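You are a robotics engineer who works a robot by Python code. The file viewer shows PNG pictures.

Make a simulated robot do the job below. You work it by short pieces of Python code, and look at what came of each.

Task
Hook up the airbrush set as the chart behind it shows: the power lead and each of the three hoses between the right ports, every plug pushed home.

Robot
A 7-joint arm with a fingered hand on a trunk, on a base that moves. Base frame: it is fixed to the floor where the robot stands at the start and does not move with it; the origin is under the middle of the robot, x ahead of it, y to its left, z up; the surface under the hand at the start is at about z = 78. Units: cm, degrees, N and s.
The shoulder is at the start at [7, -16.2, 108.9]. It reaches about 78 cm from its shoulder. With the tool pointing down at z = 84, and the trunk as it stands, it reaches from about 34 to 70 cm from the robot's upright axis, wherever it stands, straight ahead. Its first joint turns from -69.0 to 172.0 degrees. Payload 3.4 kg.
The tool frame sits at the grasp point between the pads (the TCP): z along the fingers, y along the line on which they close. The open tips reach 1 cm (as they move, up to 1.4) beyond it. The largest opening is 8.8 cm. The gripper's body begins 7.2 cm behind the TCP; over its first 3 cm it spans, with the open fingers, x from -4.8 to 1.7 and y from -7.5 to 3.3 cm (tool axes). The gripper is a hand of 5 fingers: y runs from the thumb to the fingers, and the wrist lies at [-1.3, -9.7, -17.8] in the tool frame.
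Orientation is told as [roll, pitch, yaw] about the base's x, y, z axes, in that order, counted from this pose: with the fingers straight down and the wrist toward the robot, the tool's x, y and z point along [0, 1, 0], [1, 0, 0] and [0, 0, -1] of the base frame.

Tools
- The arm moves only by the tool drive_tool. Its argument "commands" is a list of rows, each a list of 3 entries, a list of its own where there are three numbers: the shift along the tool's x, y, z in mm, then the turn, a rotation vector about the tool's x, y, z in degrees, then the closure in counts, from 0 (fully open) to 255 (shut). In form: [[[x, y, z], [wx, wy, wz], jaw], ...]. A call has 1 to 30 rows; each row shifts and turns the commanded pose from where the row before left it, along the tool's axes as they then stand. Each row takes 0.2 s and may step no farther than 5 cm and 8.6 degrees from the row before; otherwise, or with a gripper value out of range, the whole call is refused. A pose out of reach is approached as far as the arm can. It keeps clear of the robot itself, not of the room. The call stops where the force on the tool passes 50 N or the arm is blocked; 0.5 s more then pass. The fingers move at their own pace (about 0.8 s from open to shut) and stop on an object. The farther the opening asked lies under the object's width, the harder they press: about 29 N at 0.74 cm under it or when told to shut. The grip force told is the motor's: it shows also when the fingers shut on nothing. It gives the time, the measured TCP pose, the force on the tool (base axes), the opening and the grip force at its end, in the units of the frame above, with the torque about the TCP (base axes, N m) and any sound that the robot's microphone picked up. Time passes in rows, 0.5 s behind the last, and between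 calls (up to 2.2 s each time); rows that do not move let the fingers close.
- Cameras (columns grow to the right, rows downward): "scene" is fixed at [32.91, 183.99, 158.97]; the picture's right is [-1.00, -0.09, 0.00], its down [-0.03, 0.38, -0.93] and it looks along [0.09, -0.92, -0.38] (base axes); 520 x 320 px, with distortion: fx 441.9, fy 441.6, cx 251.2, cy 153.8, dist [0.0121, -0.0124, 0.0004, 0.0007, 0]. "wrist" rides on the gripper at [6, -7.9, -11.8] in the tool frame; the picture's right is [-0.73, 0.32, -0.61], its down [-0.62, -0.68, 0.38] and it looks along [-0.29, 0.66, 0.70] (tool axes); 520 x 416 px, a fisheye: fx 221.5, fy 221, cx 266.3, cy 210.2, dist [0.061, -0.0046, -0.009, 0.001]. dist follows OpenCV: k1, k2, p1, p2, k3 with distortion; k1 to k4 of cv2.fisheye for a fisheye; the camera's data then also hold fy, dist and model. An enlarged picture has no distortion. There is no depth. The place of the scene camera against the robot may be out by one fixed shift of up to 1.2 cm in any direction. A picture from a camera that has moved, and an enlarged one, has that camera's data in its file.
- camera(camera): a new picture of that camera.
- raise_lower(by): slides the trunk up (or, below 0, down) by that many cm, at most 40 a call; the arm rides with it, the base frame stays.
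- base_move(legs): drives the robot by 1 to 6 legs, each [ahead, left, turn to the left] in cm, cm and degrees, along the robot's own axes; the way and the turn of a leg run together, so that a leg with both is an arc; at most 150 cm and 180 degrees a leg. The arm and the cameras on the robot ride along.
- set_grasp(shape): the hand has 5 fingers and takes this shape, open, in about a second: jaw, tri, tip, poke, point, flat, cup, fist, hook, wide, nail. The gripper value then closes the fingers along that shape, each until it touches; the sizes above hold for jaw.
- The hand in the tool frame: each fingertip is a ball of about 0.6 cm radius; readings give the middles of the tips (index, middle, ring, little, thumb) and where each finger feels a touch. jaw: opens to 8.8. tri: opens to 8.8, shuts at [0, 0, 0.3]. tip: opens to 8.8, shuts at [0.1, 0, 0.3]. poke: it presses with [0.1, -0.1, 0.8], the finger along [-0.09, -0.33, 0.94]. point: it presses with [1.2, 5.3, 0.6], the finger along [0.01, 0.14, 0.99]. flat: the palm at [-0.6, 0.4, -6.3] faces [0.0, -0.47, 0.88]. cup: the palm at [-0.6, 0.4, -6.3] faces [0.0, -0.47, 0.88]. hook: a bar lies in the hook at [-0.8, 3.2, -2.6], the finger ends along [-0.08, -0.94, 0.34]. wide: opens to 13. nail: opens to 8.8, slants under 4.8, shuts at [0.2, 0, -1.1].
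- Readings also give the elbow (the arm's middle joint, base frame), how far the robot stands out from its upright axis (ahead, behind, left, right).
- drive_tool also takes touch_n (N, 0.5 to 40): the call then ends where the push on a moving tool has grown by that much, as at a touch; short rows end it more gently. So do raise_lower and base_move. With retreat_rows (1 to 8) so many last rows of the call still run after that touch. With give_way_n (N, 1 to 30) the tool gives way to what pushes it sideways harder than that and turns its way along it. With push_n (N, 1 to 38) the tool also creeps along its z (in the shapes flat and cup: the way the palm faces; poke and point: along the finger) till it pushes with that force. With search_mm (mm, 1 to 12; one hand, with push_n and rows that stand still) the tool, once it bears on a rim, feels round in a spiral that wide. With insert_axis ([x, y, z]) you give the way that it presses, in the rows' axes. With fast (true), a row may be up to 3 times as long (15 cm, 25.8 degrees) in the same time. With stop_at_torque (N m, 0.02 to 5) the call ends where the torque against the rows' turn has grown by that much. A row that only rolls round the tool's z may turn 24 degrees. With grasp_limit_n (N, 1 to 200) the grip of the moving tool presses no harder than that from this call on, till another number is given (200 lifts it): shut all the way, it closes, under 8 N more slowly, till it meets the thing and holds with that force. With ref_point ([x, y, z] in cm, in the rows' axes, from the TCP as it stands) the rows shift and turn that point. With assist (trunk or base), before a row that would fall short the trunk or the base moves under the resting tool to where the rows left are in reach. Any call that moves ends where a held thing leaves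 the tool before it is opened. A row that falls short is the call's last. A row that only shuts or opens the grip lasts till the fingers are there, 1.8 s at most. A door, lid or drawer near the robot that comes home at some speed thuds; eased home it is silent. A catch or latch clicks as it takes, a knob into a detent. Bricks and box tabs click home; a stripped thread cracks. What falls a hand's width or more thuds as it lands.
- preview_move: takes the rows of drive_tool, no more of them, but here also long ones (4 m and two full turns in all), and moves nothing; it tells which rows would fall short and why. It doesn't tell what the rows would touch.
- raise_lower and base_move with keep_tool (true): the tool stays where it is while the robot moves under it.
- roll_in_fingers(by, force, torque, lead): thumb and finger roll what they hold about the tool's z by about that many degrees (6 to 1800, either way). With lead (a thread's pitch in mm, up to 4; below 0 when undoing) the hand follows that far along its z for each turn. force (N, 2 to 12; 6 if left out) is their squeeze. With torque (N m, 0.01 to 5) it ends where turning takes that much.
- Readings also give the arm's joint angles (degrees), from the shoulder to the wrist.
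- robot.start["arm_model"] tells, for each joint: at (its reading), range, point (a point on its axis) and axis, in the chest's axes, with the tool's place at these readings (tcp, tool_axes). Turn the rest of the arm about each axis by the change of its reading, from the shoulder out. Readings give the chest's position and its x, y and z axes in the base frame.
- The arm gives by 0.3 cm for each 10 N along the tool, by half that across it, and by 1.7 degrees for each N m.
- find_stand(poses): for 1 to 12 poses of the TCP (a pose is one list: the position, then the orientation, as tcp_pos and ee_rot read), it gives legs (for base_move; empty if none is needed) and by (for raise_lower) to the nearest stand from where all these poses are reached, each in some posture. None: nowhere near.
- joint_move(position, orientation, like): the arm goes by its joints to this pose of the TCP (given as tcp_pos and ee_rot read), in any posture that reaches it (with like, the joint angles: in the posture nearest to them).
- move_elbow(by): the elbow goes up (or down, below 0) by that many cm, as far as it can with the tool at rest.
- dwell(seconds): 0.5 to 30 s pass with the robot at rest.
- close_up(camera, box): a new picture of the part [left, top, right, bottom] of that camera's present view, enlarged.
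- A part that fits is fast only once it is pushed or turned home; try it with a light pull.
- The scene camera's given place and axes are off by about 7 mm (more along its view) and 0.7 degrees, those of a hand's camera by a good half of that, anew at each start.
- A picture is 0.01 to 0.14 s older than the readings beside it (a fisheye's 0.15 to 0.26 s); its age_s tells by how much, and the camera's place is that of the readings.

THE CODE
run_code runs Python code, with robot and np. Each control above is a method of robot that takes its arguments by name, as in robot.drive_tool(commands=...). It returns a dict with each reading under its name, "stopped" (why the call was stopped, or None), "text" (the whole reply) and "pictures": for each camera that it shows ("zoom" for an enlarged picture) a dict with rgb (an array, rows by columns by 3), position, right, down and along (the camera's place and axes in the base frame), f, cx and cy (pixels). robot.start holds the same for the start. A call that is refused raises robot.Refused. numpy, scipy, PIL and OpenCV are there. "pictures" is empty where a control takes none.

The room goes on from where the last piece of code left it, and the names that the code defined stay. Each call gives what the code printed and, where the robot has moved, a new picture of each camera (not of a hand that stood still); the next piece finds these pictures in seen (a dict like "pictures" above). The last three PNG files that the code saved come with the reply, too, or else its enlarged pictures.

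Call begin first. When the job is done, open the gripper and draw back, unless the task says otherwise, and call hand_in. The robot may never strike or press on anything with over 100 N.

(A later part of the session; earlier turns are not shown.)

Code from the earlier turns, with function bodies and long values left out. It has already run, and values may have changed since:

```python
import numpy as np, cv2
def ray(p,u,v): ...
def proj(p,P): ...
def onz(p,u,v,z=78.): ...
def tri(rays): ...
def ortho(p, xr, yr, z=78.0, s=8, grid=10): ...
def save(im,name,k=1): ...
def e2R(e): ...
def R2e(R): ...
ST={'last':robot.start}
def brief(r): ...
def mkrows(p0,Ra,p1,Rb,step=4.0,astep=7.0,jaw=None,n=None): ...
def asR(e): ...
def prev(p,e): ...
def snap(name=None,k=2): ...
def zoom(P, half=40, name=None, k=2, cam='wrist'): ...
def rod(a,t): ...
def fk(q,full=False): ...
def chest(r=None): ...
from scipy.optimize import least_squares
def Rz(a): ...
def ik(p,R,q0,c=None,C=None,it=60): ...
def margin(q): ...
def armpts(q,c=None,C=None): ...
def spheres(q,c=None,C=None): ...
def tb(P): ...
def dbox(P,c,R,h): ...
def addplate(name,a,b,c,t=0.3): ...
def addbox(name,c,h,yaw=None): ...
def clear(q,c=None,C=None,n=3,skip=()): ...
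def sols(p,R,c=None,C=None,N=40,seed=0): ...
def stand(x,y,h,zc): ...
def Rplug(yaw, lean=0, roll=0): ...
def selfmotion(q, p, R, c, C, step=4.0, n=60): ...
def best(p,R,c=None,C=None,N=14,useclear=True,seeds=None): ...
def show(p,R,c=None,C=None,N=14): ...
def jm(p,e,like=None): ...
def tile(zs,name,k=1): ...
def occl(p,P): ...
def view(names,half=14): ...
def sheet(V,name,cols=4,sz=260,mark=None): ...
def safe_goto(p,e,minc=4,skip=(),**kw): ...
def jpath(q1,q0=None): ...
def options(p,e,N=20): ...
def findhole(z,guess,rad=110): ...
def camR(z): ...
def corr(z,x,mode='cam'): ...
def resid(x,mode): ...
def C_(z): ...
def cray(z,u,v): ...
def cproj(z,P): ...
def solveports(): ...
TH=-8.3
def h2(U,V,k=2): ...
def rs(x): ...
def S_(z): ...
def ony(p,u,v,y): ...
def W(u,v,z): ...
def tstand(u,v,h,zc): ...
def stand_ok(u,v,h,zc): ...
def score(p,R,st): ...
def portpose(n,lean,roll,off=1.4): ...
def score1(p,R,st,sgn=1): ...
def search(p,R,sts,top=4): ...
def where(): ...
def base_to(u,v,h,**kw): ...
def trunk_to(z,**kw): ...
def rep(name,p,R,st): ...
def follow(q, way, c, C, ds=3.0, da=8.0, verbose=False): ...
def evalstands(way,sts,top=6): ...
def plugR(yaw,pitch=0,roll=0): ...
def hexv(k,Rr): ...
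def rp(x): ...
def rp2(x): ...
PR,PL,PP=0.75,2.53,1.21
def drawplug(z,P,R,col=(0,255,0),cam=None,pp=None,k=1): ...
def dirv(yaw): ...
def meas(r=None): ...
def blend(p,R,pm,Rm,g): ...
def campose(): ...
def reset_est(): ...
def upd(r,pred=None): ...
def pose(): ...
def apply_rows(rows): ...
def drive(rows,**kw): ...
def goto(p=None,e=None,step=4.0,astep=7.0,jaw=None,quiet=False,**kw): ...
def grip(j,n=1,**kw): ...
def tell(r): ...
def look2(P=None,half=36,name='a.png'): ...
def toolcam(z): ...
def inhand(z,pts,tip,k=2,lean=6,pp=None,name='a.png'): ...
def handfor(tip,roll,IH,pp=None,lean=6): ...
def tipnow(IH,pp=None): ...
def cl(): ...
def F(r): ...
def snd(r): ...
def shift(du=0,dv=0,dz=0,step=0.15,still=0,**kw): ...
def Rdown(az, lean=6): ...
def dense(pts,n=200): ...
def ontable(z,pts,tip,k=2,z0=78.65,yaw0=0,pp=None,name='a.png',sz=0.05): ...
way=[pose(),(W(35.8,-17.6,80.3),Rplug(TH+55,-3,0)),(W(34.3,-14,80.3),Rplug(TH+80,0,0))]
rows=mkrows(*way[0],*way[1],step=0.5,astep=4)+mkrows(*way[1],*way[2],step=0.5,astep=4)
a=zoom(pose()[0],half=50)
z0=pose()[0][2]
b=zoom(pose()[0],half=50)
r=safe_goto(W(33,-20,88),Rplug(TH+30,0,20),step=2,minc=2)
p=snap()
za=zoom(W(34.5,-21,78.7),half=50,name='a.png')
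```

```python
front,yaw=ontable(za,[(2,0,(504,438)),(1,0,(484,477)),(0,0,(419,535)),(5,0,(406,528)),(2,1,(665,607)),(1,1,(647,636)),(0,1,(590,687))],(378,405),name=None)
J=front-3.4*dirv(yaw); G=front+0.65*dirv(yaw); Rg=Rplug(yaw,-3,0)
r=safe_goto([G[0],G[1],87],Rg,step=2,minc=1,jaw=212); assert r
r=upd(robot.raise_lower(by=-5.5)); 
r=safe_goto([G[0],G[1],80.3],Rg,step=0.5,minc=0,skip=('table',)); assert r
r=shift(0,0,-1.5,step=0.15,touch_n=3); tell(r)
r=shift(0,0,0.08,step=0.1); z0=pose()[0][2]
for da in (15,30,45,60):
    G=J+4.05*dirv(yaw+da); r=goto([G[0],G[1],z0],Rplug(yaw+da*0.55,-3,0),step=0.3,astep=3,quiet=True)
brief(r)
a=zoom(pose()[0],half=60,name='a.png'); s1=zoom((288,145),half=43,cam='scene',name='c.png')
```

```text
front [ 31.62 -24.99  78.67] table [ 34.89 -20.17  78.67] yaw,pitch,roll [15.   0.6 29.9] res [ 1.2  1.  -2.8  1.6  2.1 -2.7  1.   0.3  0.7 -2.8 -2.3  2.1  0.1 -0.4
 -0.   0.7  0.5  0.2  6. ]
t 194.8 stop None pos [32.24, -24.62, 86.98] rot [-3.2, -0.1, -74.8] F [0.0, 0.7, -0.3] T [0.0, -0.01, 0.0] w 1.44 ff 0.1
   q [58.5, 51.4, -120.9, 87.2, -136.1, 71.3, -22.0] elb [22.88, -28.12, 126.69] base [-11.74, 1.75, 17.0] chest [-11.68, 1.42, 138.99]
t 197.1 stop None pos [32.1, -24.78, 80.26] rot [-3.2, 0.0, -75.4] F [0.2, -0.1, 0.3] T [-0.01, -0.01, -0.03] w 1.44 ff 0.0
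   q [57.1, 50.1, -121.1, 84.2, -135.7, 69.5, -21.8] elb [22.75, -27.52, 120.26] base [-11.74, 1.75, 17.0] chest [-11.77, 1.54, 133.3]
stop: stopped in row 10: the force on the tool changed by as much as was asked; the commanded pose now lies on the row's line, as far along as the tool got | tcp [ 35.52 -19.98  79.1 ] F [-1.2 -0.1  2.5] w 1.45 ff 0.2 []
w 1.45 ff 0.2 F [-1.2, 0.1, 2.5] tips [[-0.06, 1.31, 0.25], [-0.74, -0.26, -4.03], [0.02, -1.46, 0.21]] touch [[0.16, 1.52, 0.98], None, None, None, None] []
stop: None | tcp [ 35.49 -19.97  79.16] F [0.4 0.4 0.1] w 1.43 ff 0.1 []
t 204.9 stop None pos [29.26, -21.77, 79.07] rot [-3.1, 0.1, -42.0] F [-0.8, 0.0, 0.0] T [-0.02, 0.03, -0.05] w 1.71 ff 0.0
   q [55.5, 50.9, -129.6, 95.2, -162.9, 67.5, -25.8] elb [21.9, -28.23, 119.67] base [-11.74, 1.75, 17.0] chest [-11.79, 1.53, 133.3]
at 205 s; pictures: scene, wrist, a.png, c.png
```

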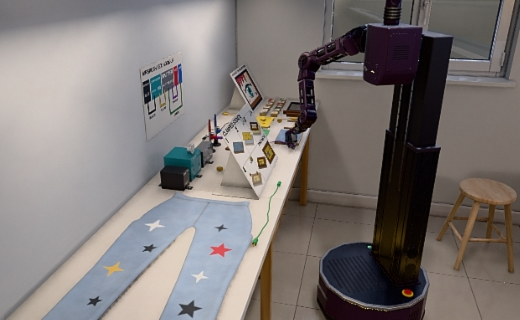

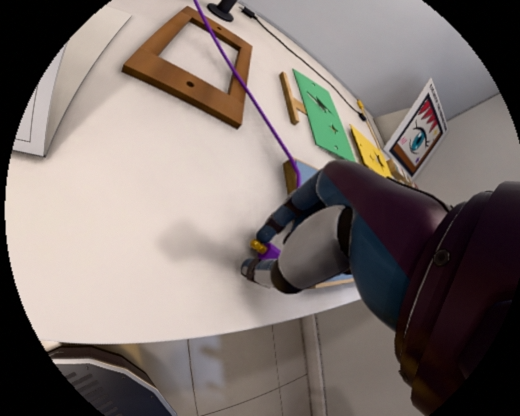

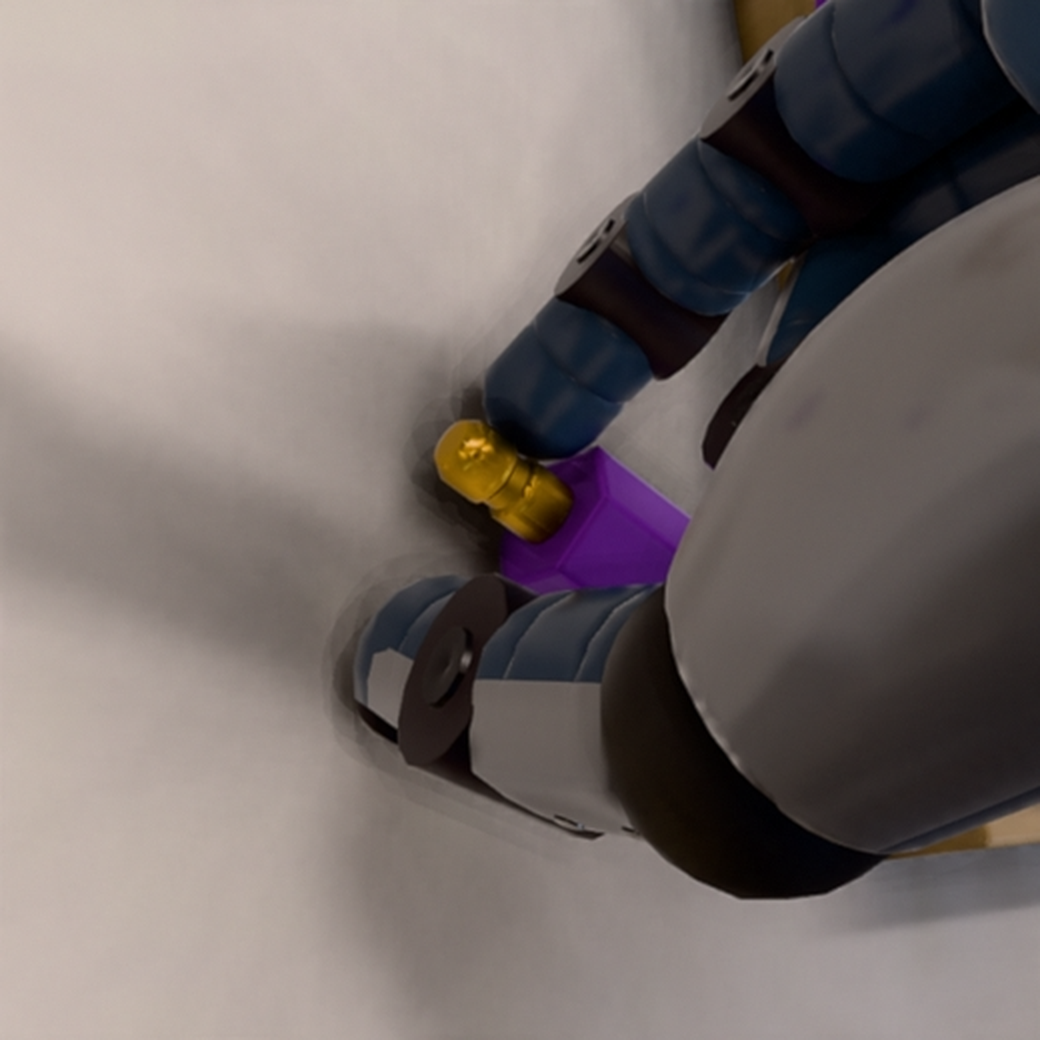

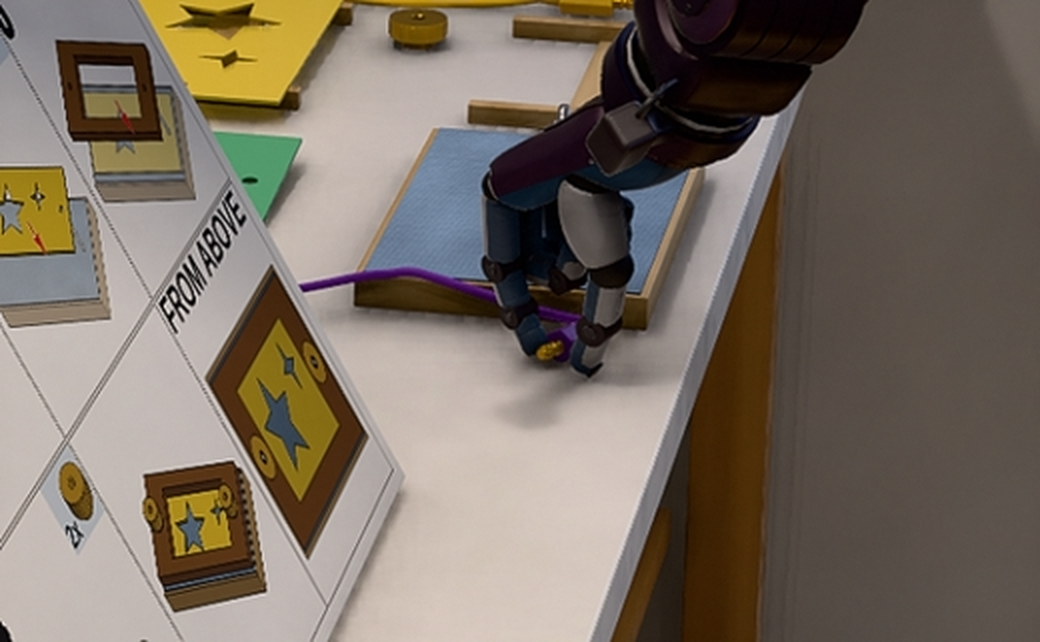

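```python
r=shift(0.15,0,0,step=0.15); r=shift(0,0,2.5,step=0.6)
r=upd(robot.raise_lower(by=4))
r=safe_goto(W(33,-22,87),Rplug(TH+45,0,0),step=2,minc=2); assert r
p=snap(); za=zoom(W(31.5,-19.5,78.7),half=50,name='a.png'); save(ortho(C_(p),(20,50),(-38,-8),z=78.65,s=28,grid=5),'b.png')
```

```text
stop: None | tcp [ 32.37 -17.49  79.14] F [ 0.4 -0.5  0.3] w 1.71 ff 0.1 []
stop: None | tcp [ 32.37 -17.48  81.65] F [ 0.3 -0.6  0.1] w 1.71 ff 0.0 []
t 209.3 stop None pos [29.47, -26.4, 86.95] rot [0.2, 0.2, -53.2] F [-0.6, -0.1, 0.5] T [0.03, -0.01, -0.01] w 1.71 ff 0.0
   q [59.8, 61.4, -128.7, 102.0, -160.4, 67.7, -22.6] elb [20.11, -32.57, 127.1] base [-11.74, 1.75, 17.0] chest [-11.72, 1.42, 137.45]
at 209 s; pictures: scene, wrist, a.png, b.png
```

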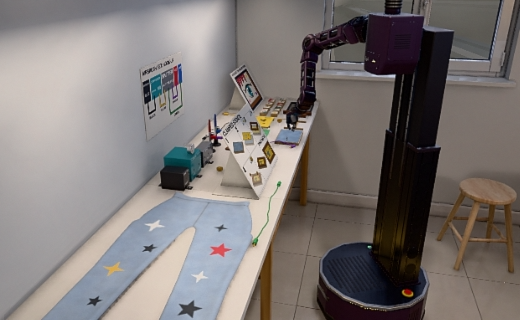

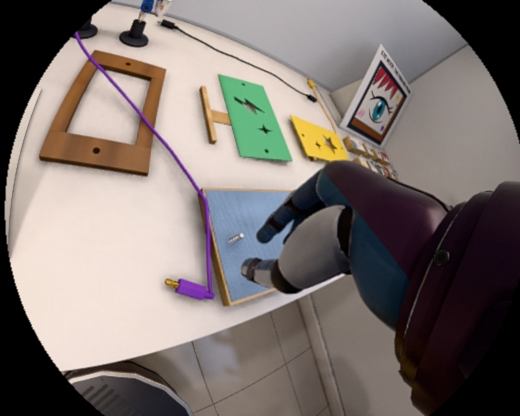

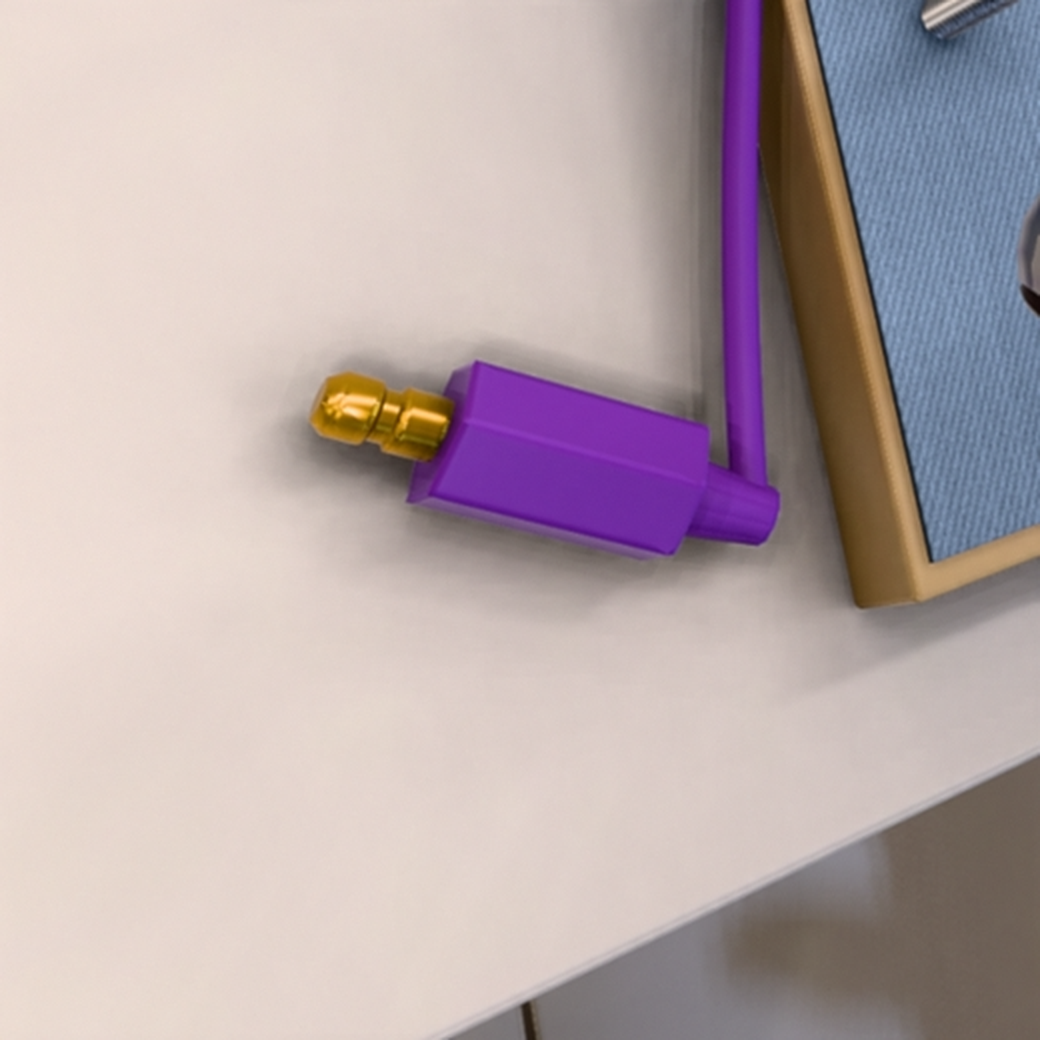

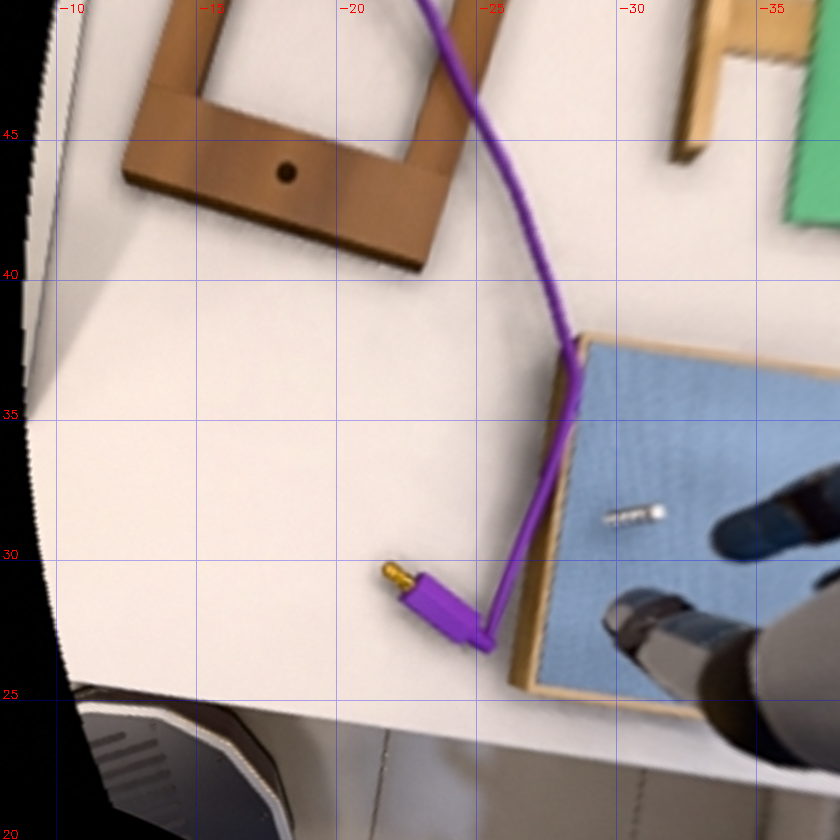

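```python
front,yaw=ontable(za,[(2,0,(477,361)),(1,0,(470,422)),(0,0,(426,498)),(5,0,(409,501)),(2,1,(708,428)),(1,1,(706,481)),(0,1,(672,555))],(320,403),name=None)
G=front-1.45*dirv(yaw)
way=[(G+[0,0,0.4],Rplug(yaw,6,0)),(G+[0,0,4],Rplug(yaw,6,10)),(W(40,-18,88),Rplug(TH+10,6,28))]
o=evalstands(way,[(u,v,h,z) for u in (-24,-16,-8) for v in (-22,-12,0) for h in (10,30,50) for z in (125,133)],top=8)
way=[(W(58,-14,90),Rplug(TH,6,28)),(W(62.5,-4,92),Rplug(TH,6,28)),(W(62.5,3.4,90),Rplug(TH,6,28)),(W(62.5,3.4,83),Rplug(TH,6,28)),portpose('wide',6,28)]
o=evalstands(way,[(u,v,h,z) for u in (8,14,20) for v in (-10,0) for h in (15,30,50) for z in (122,130)],top=8)
```

```text
front [ 29.01 -22.71  78.66] table [ 31.99 -18.28  78.66] yaw,pitch,roll [52.8  0.1 27. ] res [ 0.2  0.6 -1.6  1.3  1.4 -0.4  0.3 -0.4  0.1 -1.2 -0.7  1.6 -0.1 -0.8
  0.2 -0.8  0.3  0.   5.4]
   (-24, -22, 30, 133) [  62   29 -128   69 -147   56  -31] worst 17 seg 0 (3.3, 'fing', 'stud1')
   (-24, -12, 10, 125) [  75   28 -129   84 -148   59  -44] worst 16 seg 0 (3.3, 'fing', 'stud1')
   (-24, -22, 30, 125) [  75   37 -129   89 -144   66  -32] worst 15 seg 0 (3.3, 'fing', 'stud1')
   (-16, -22, 10, 133) [  62    8 -131   72 -149   65  -31] worst 15 seg 0 (3.3, 'fing', 'stud1')
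   (-24, -22, 10, 125) [  73   13 -125   73 -140   63  -46] worst 14 seg 1 (3.3, 'fing', 'stud1')
   (-24, -22, 50, 125) [  71   63 -129   99 -151   65  -24] worst 13 seg 0 (3.3, 'fing', 'stud1')
   (-24, -22, 50, 133) [  59   51 -129   81 -152   56  -16] worst 12 seg 0 (3.3, 'fing', 'stud1')
   (-16, -22, 30, 133) [  61   30 -131   86 -153   69  -18] worst 11 seg 0 (3.3, 'fing', 'stud1')
   (8, 0, 15, 130) [  85   54 -125  100 -111   59  -15] worst 18 seg 0 (1.0, 'fore', 'sign')
   (8, 0, 30, 130) [  78   76 -120  107 -117   59  -14] worst 18 seg 0 (1.9, 'fore', 'sign')
   (8, -10, 30, 130) [  85   59 -127  106 -113   61    1] worst 18 seg 0 (1.6, 'fore', 'sign')
   (8, 0, 50, 130) [  57  101 -111  111 -118   46  -11] worst 17 seg 1 (2.4, 'fore', 'sign')
   (14, -10, 15, 130) [  87   38 -130  111 -115   62   11] worst 17 seg 0 (2.0, 'fore', 'sign')
   (8, -10, 50, 130) [  77   88 -123  114 -119   58    1] worst 16 seg 0 (2.5, 'fore', 'sign')
   (14, 0, 15, 130) [  82   59 -124  114 -121   63   -4] worst 16 seg 0 (2.3, 'fore', 'sign')
   (14, -10, 15, 122) [ 101   41 -132  120 -105   66    9] worst 15 seg 0 (2.5, 'fore', 'sign')
at 209 s; pictures: none, as the robot has not moved
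```

```python
r=upd(robot.raise_lower(by=3))
base_to(-22,-16,22,keep_tool=True); cl()
r=upd(robot.set_grasp(shape='tri')); r=grip(193); tell(r)
Rg=Rplug(yaw,6,0)
r=safe_goto([G[0],G[1],88],Rg,step=2,minc=1); assert r
trunk_to(ST['last']['chest position'][2]-6)
r=safe_goto([G[0],G[1],80.6],Rg,step=0.5,minc=0,skip=('table',)); assert r; cl()
z=zoom(front,half=44); save(drawplug(z,front,plugR(yaw,0,27),k=2),'a.png')
```

```text
t 215.6 stop None pos [29.41, -26.45, 90.02] rot [-0.2, 0.5, -53.3] F [0.3, 0.4, -0.5] T [-0.01, -0.04, -0.02] w 1.71 ff 0.2
   q [64.7, 31.6, -120.1, 73.8, -137.3, 68.7, -39.4] elb [13.88, -34.4, 127.35] base [-24.29, -12.24, 13.4] chest [-23.92, -12.86, 140.14]
   stand [-22.3 -15.6  21.7 140.1]
[(9.9, 'fing', 'stud1'), (12.1, 'palm', 'stud1'), (12.3, 'fing', 'board'), (12.4, 'thumb', 'stud1')]
w 1.96 ff 0.0 F [-1.2, 0.2, -0.6] tips [[0.74, 1.5, 0.35], [-0.61, 1.6, 0.33], [0.03, -1.71, 0.19]] touch None []
t 219.5 stop None pos [28.17, -23.66, 88.01] rot [6.0, -0.3, -37.1] F [-0.1, 0.1, 0.0] T [0.0, 0.01, -0.02] w 1.82 ff 0.2
   q [62.1, 32.7, -123.8, 79.2, -154.9, 61.3, -34.7] elb [12.61, -35.32, 126.21] base [-24.29, -12.24, 13.4] chest [-23.96, -12.87, 140.14]
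t 220.9 stop None pos [28.18, -23.74, 82.04] rot [6.1, -0.2, -37.2] F [0.9, 0.4, 0.5] T [-0.01, 0.01, -0.04] w 1.82 ff 0.1
   q [62.1, 32.6, -124.0, 79.0, -154.8, 61.1, -34.4] elb [12.74, -35.31, 120.37] base [-24.29, -12.24, 13.4] chest [-23.93, -12.77, 134.5]
t 221.8 stop None pos [28.12, -23.89, 80.35] rot [5.7, 0.3, -37.2] F [0.4, 0.0, -0.7] T [0.04, 0.03, 0.06] w 1.82 ff 0.0
   q [60.0, 31.0, -123.9, 74.7, -154.6, 58.6, -34.8] elb [12.45, -34.2, 119.22] base [-24.29, -12.24, 13.4] chest [-23.91, -12.76, 134.5]
[(2.5, 'fing', 'stud1'), (2.9, 'fing', 'board'), (3.9, 'palm', 'stud1'), (5.2, 'palm', 'board')]
at 222 s; pictures: scene, wrist, a.png
```

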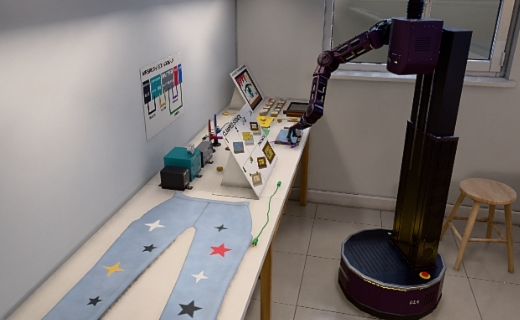

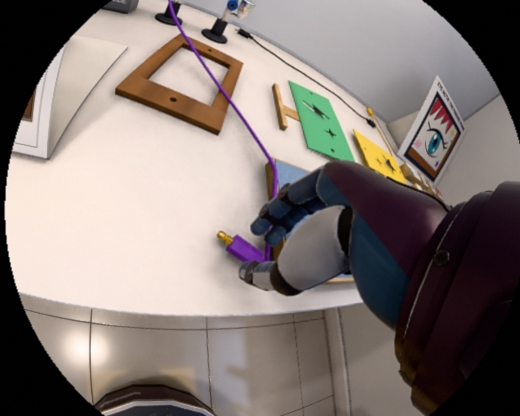

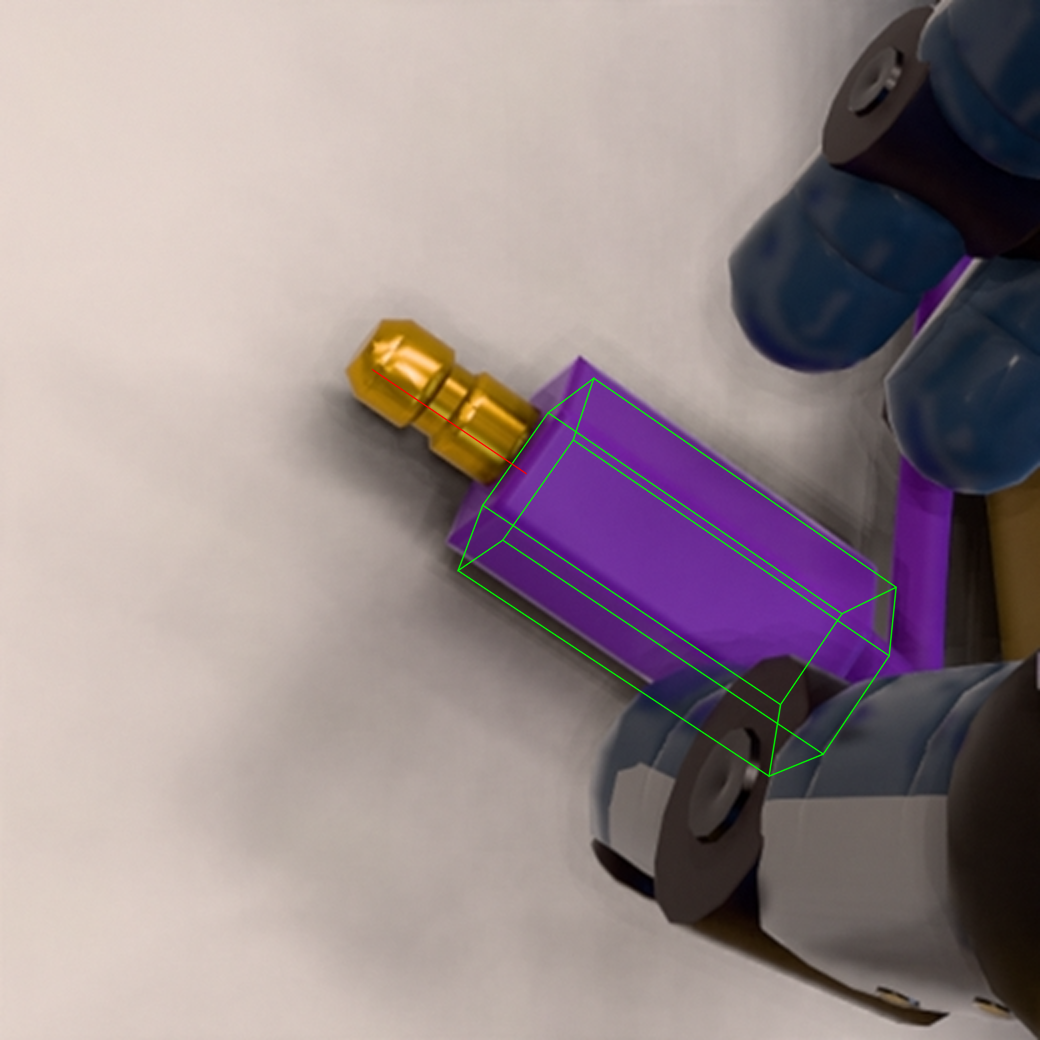

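```python
def E_(z):
    t=toolcam(z); y=dict(z); R=z['R']
    y.update(position=z['tcp']+R@t['position'],right=R@t['right'],down=R@t['down'],along=R@t['along']); return y
def near(z,pts,tip,yaw0,k=2,z0=78.65,pp=None,name=None):
    pp=pp or PP; cam=E_(z)
    def res(x):
        P,R=x[:3],plugR(*x[3:]); out=[proj(cam,P+R@(hexv(kk,PR-0.015)-[(PL-0.02)*rear,0,0]))-h2(*uv,k) for kk,rear,uv in pts]
        if tip: out.append(proj(cam,P+R@[pp,0,0])-h2(*tip,k))
        return np.r_[np.concatenate(out)/1.5,(x[2]-z0)/0.07,x[4]/3,x[5]/40]
    P0=onz(cam,*h2(*pts[0][2],k),z0)
    s=least_squares(res,np.r_[P0,yaw0,0,0])
    print('front',np.round(s.x[:3],2),'table',np.round(tb(s.x[:3]),2),'in tool',np.round(z['R'].T@(s.x[:3]-z['tcp']),2),'yaw,pitch,roll',np.round(s.x[3:],1),'res',np.round(s.fun,1))
    if name: save(drawplug(z,s.x[:3],plugR(*s.x[3:]),cam=cam,pp=pp,k=2),name)
    return s.x[:3],s.x[3]
f2,y2=near(z,[(2,0,(580,356)),(1,0,(562,416)),(0,0,(492,515)),(5,0,(447,544)),(2,1,(877,572))],(362,352),yaw)
def touchdown(front,yaw,back=1.5,lean=6,side=0.0,z0=78.0):
    G=front-back*dirv(yaw)+side*dirv(yaw+90); Rg=Rplug(yaw,lean,0)
    goto([G[0],G[1],z0+2.3],Rg,step=0.3,quiet=True)
    r=goto([G[0],G[1],z0+0.6],Rg,step=0.15,touch_n=3,quiet=True); print('tcp',np.round(pose()[0],2),'want',np.round(G,2)); tell(r); return r
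r=touchdown(f2,y2,back=1.5,side=-0.1)
a=zoom(f2,half=44,name='a.png')
```

```text
front [ 29.14 -22.61  78.65] table [ 32.1  -18.16  78.65] in tool [1.43 0.01 2.01] yaw,pitch,roll [52.2  0.3 28.4] res [ 0.2  1.4 -0.3  0.3 -0.  -0.3  0.1  1.   0.  -0.8  0.  -1.5 -0.   0.1
  0.7]
t 224.8 stop stopped in row 10: the force on the tool changed by as much as was asked; the commanded pose now lies on the row's line, as far along as the tool got pos [28.33, -23.68, 79.17] rot [6.2, 0.0, -37.6] F [-0.8, -0.4, -0.1] T [0.01, 0.01, 0.01] w 1.82 ff 0.1
   q [57.9, 29.2, -123.5, 70.5, -155.1, 57.1, -34.1] elb [12.19, -33.46, 118.2] base [-24.29, -12.24, 13.4] chest [-23.93, -12.77, 134.5]
tcp [ 28.27 -23.77  79.14] want [ 28.3  -23.85  78.65]
w 1.82 ff 0.1 F [-0.8, -0.4, -0.1] tips [[0.75, 1.58, 0.44], [-0.72, 1.66, 0.42], [-0.04, -1.71, 0.37]] touch None []
at 225 s; pictures: scene, wrist, a.png
```

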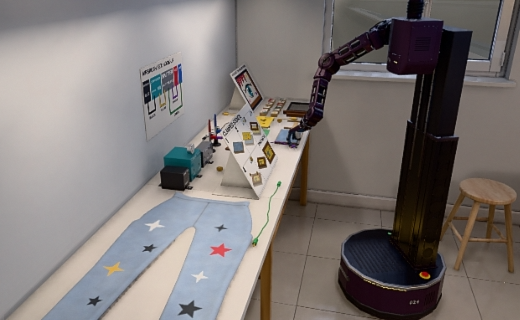

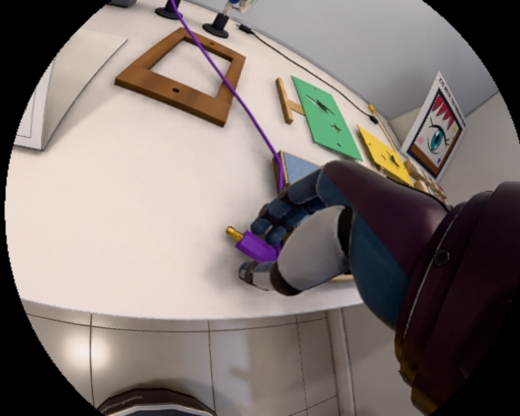

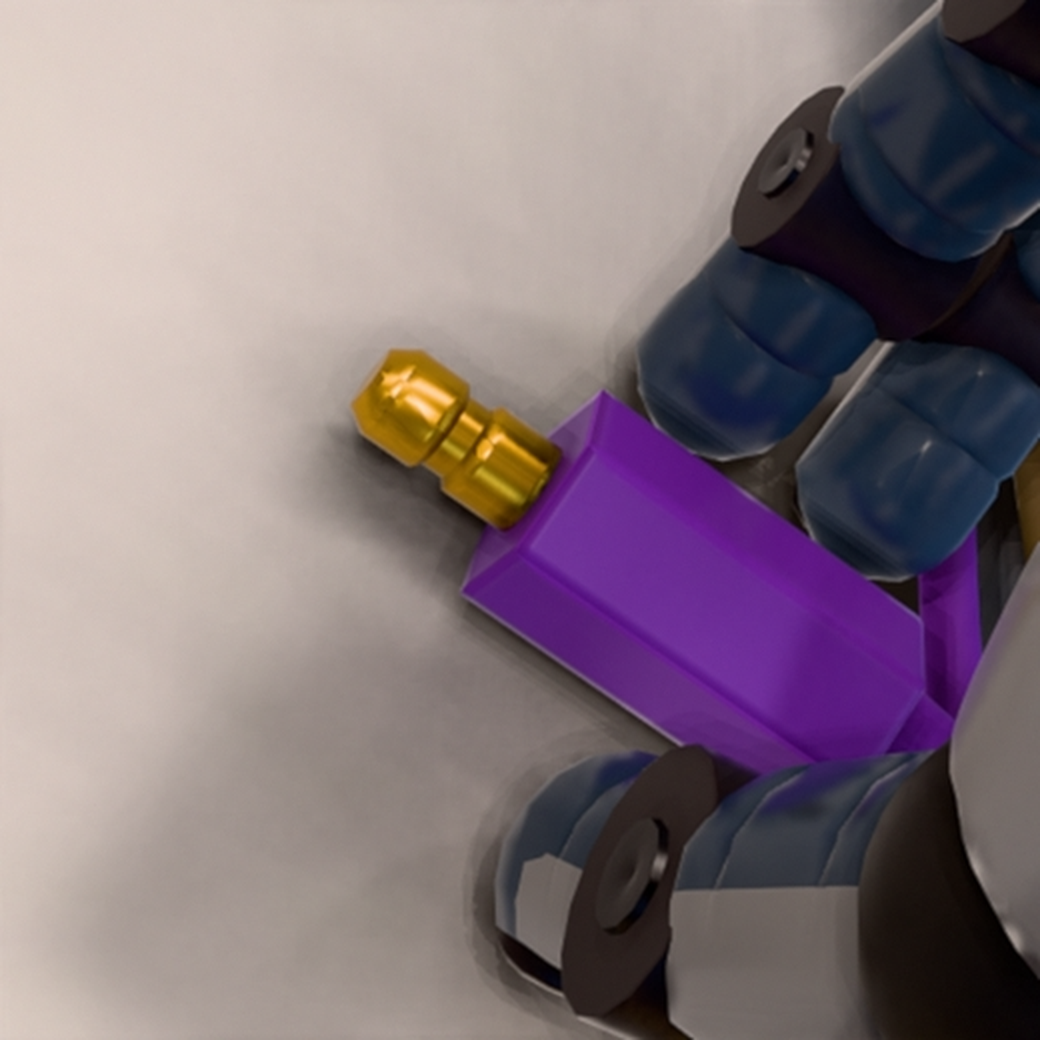

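```python
r=grip(255,2,grasp_limit_n=6); tell(r)
r=grip(255,2,grasp_limit_n=14); tell(r)
r=shift(0,0.5,2.5,step=0.6); tell(r)
a=zoom(pose()[0]+pose()[1]@[1,0,0.4],half=40,name='a.png')
assert r['grip_width']>0.4
r=upd(robot.raise_lower(by=6))
r=safe_goto(W(37,-17,88),Rplug(TH+15,6,25),step=1.0,astep=4,minc=2); tell(r)
p=snap('b.png')
```

```text
w 0.7 ff 4.7 F [-0.2, 1.2, 3.0] tips [[0.6, 1.0, 0.42], [-0.79, 0.98, 0.33], [0.02, -1.22, 0.3]] touch [[0.64, 0.6, 0.59], [-0.83, 0.56, 0.4], None, None, [-0.03, -0.86, 0.47]] []
w 0.56 ff 5.0 F [-0.5, -0.1, 3.4] tips [[0.6, 1.0, 0.42], [-0.79, 0.98, 0.33], [0.02, -1.22, 0.3]] touch [[0.63, 0.57, 0.6], [-0.77, 0.69, 0.31], None, None, [-0.01, -0.91, 0.49]] []
stop: None | tcp [ 31.35 -18.94  81.67] F [ 0.1 -0.4 -1.5] w 0.56 ff 4.7 []
w 0.56 ff 4.7 F [0.0, -0.4, -1.5] tips [[0.75, 0.89, 0.39], [-0.79, 0.98, 0.33], [0.02, -1.22, 0.3]] touch [[0.61, 0.53, 0.62], [-0.8, 0.63, 0.37], None, None, [-0.14, -0.79, 0.53]] []
t 232.5 stop None pos [34.24, -22.22, 88.08] rot [6.1, 25.2, -83.4] F [-1.0, -1.5, -0.3] T [0.01, 0.0, -0.01] w 0.56 ff 5.1
   q [57.9, 24.3, -102.0, 42.5, -108.9, 54.3, -47.5] elb [12.97, -30.46, 124.37] base [-24.29, -12.24, 13.4] chest [-23.81, -12.77, 140.48]
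w 0.56 ff 5.1 F [-1.0, -1.5, -0.3] tips [[0.75, 0.89, 0.39], [-0.79, 0.98, 0.33], [0.02, -1.22, 0.3]] touch [[0.69, 0.62, 0.62], [-0.83, 0.65, 0.53], None, None, [-0.08, -0.76, 0.59]] []
at 232 s; pictures: scene, wrist, a.png, b.png
```

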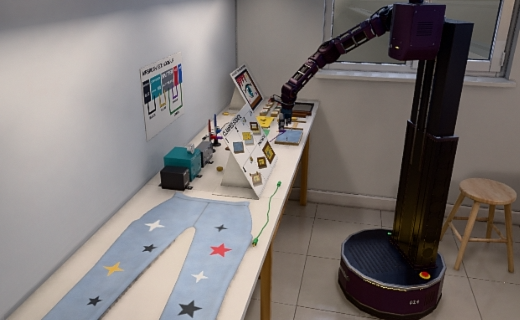

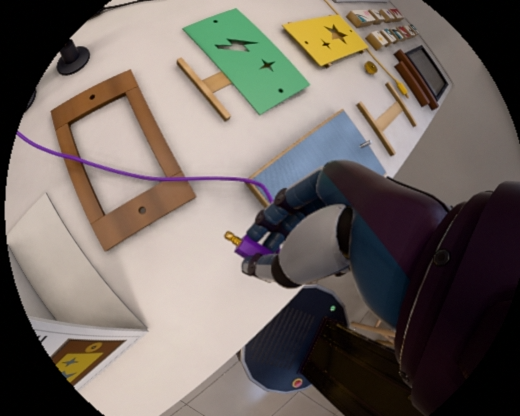

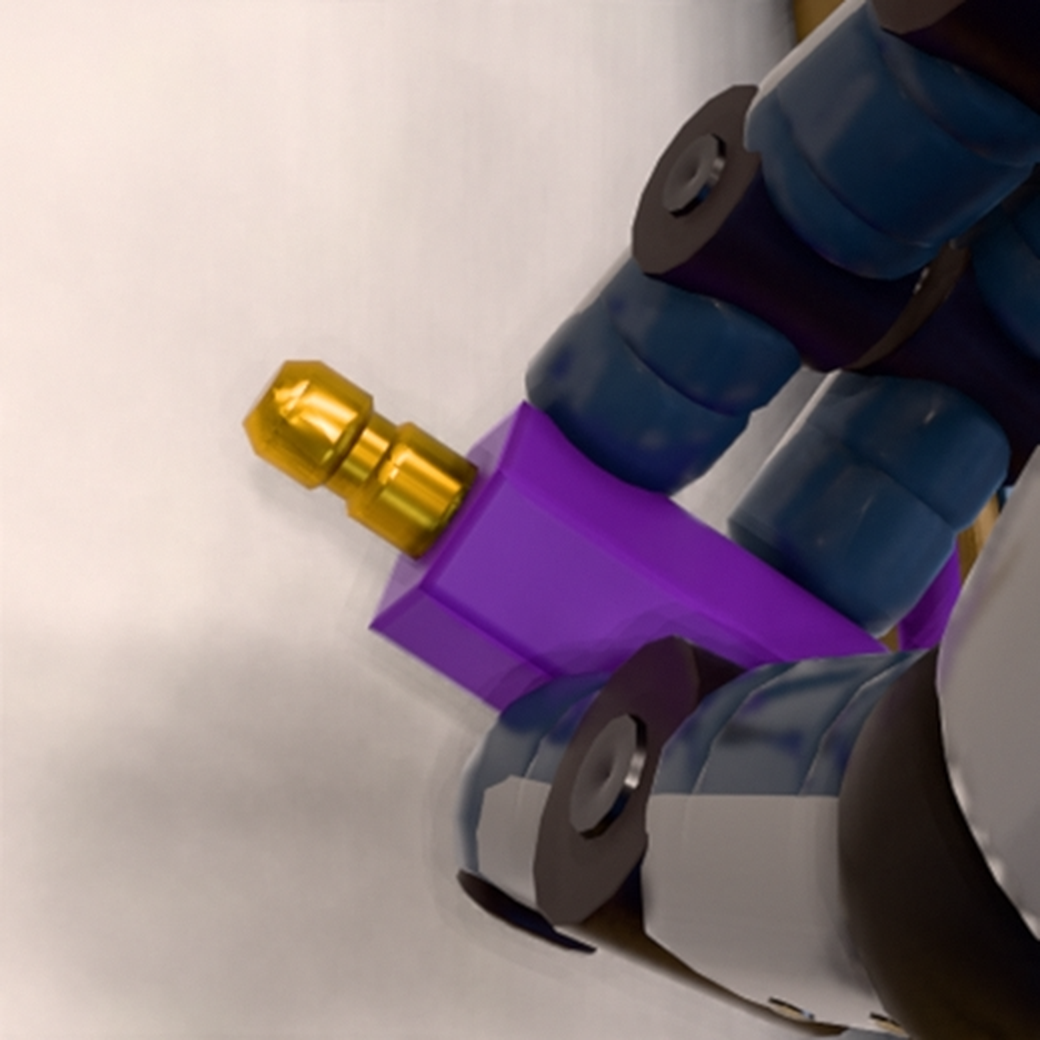

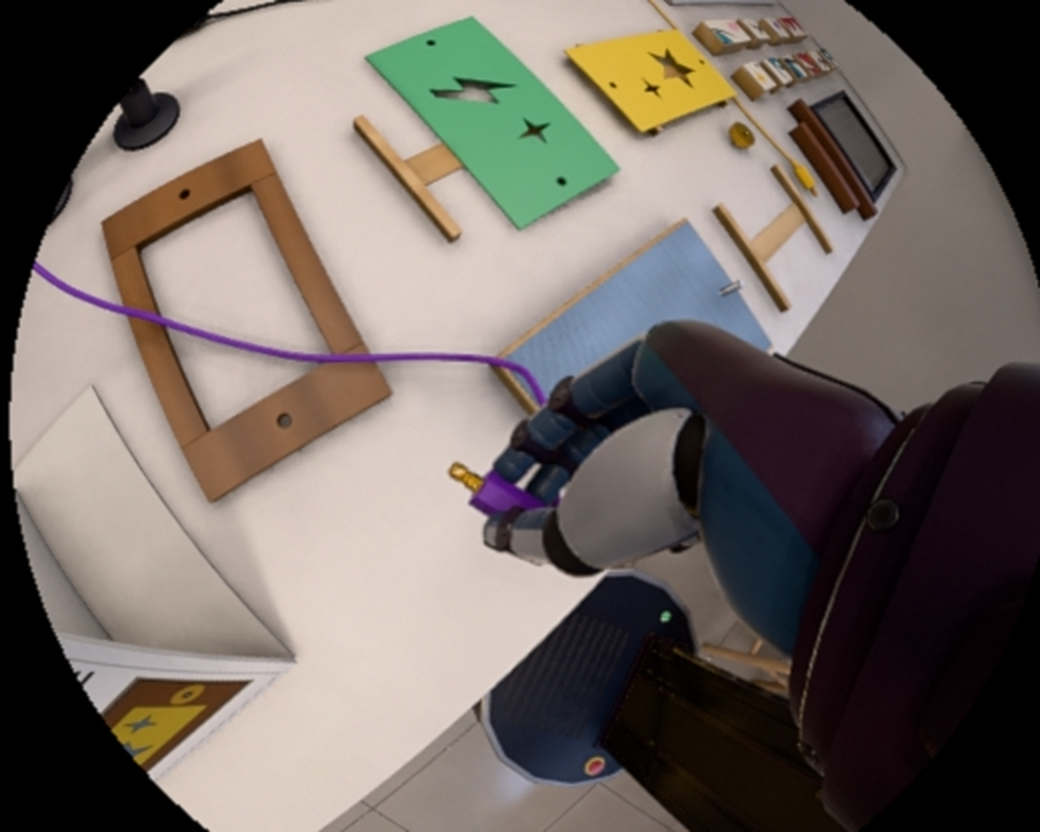

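```python
r=grip(255,3,grasp_limit_n=12); tell(r); print(r['text'])
a=zoom(pose()[0]+pose()[1]@[1,0,0.4],half=36,name='a.png')
```

```text
w 0.56 ff 5.2 F [-0.6, -0.9, 0.2] tips [[0.75, 0.89, 0.39], [-0.79, 0.98, 0.33], [0.02, -1.22, 0.3]] touch [[0.7, 0.64, 0.64], [-0.85, 0.61, 0.56], None, None, [-0.17, -0.79, 0.48]] []
clock: 233.8
tcp_pos: [34.23, -22.09, 88.01]
ee_rot: [6.2, 25.0, -83.4]
contact_force: [-0.6, -0.9, 0.2]
mean force: [0.04, 0.15, -0.36]
wrist_torque: [-0.01, 0.01, 0.01]
grip_width: 0.56
finger_force: 5.2
shape: tri
fingertips: [[0.75, 0.89, 0.39], [-0.79, 0.98, 0.33], [-2.13, -0.57, -5.07], [-3.15, -0.56, -5.55], [0.02, -1.22, 0.3]]
touch: [[0.7, 0.64, 0.64], [-0.85, 0.61, 0.56], -, -, [-0.17, -0.79, 0.48]]
joint angles: [57.9, 24.6, -102.2, 43.2, -109.2, 54.4, -47.0]
elbow: [12.61, -30.73, 124.45]
joints allow a turn about the tool's z of: [10.0, -60.0]
trunk travel left (down, up): [-89.1, 4.9]
robot x, y, heading: [-24.29, -12.24, 13.4]
stands out: [61.1, 26.1, 26.1, 33.2]
chest position: [-23.82, -12.78, 140.48]
chest axes: [[0.9712, 0.2382, -0.001], [-0.2382, 0.9712, 0.0016], [0.0013, -0.0013, 1.0]]
at 234 s; pictures: scene, wrist, a.png
```

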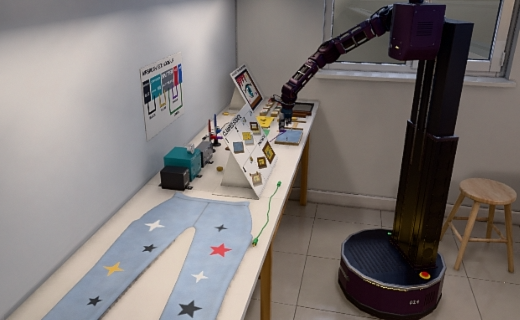

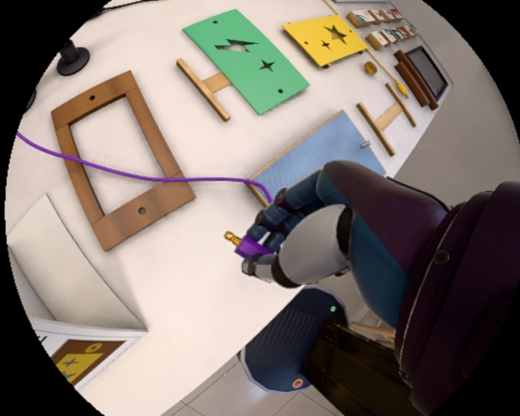

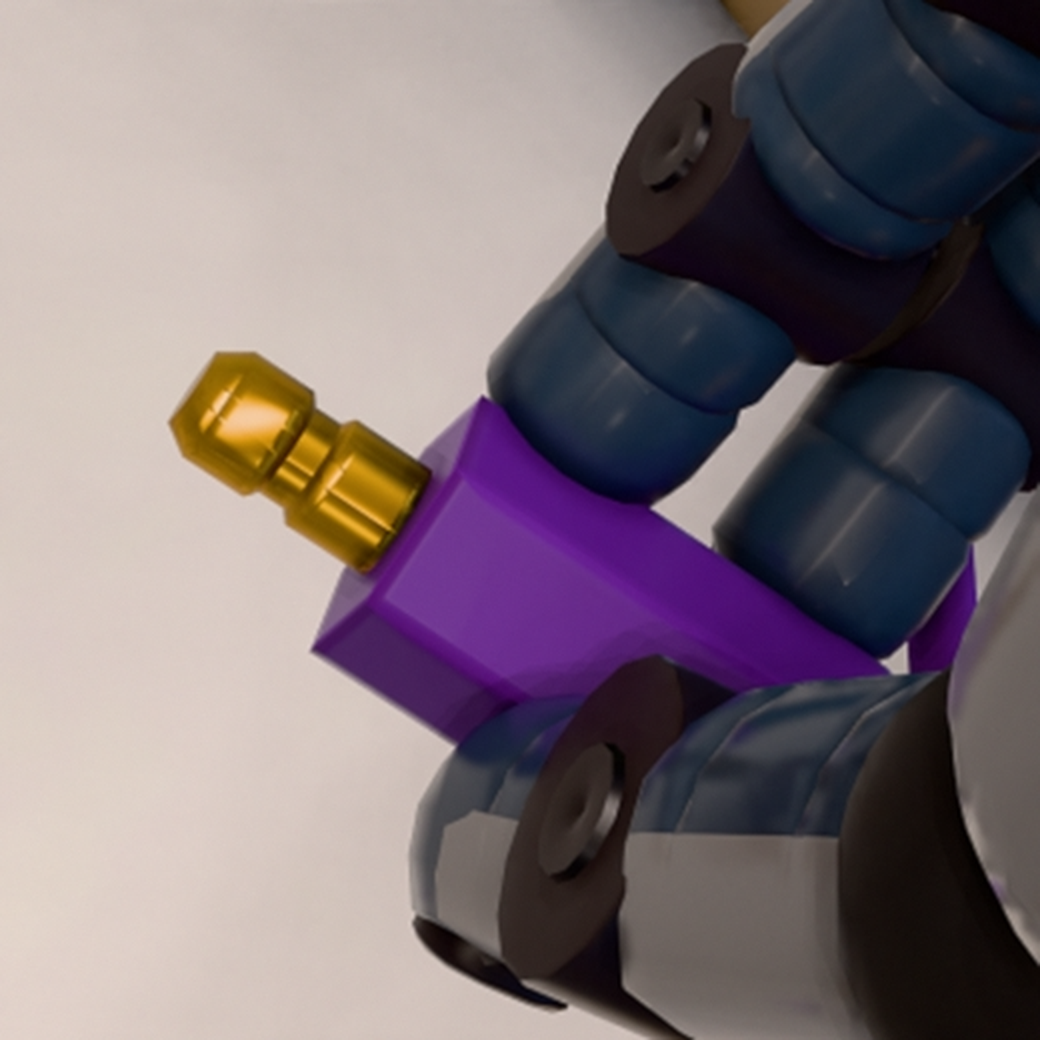

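```python
trunk_to(144.5)
base_to(-7,-10,28,keep_tool=True); cl()
r=safe_goto(W(48,-17,101),Rplug(TH,6,28),step=1.0,astep=4,minc=2); assert r; tell(r)
p=snap('a.png')
```

```text
t 234.9 stop None pos [34.23, -22.2, 92.02] rot [6.1, 25.2, -83.4] F [-0.5, -0.5, -0.3] T [0.01, 0.01, -0.01] w 0.56 ff 5.1
   q [58.2, 24.9, -102.7, 43.9, -109.0, 54.4, -46.6] elb [12.75, -30.88, 128.56] base [-24.29, -12.24, 13.4] chest [-23.94, -12.83, 144.35]
t 240.0 stop None pos [34.24, -22.11, 92.07] rot [5.7, 25.0, -83.6] F [0.1, 0.3, 0.6] T [0.0, -0.01, 0.0] w 0.57 ff 4.9
   q [52.3, 54.0, -110.1, 97.7, -137.0, 58.3, -4.3] elb [26.7, -38.45, 131.29] base [-8.15, -8.98, 20.3] chest [-7.91, -9.42, 144.49]
   stand [ -6.8 -10.1  28.6 144.5]
[(11.0, 'cam', 'sign'), (11.8, 'fing', 'stud1'), (13.5, 'palm', 'stud1'), (13.9, 'fing', 'board')]
t 243.4 stop None pos [45.05, -23.76, 101.03] rot [5.8, 28.0, -98.6] F [0.4, -1.0, 0.7] T [0.0, 0.01, 0.04] w 0.61 ff 5.2
   q [64.5, 58.6, -101.5, 90.3, -114.6, 64.2, -16.0] elb [28.17, -39.49, 136.06] base [-8.15, -8.98, 20.2] chest [-7.87, -9.38, 144.46]
w 0.61 ff 5.2 F [0.4, -1.0, 0.7] tips [[0.65, 0.69, 0.3], [-0.83, 0.93, 0.33], [-0.03, -0.94, 0.32]] touch [[0.74, 0.45, 0.52], [-0.92, 0.64, 0.52], None, None, [-0.12, -0.6, 0.43]] []
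at 244 s; pictures: scene, wrist, a.png
```

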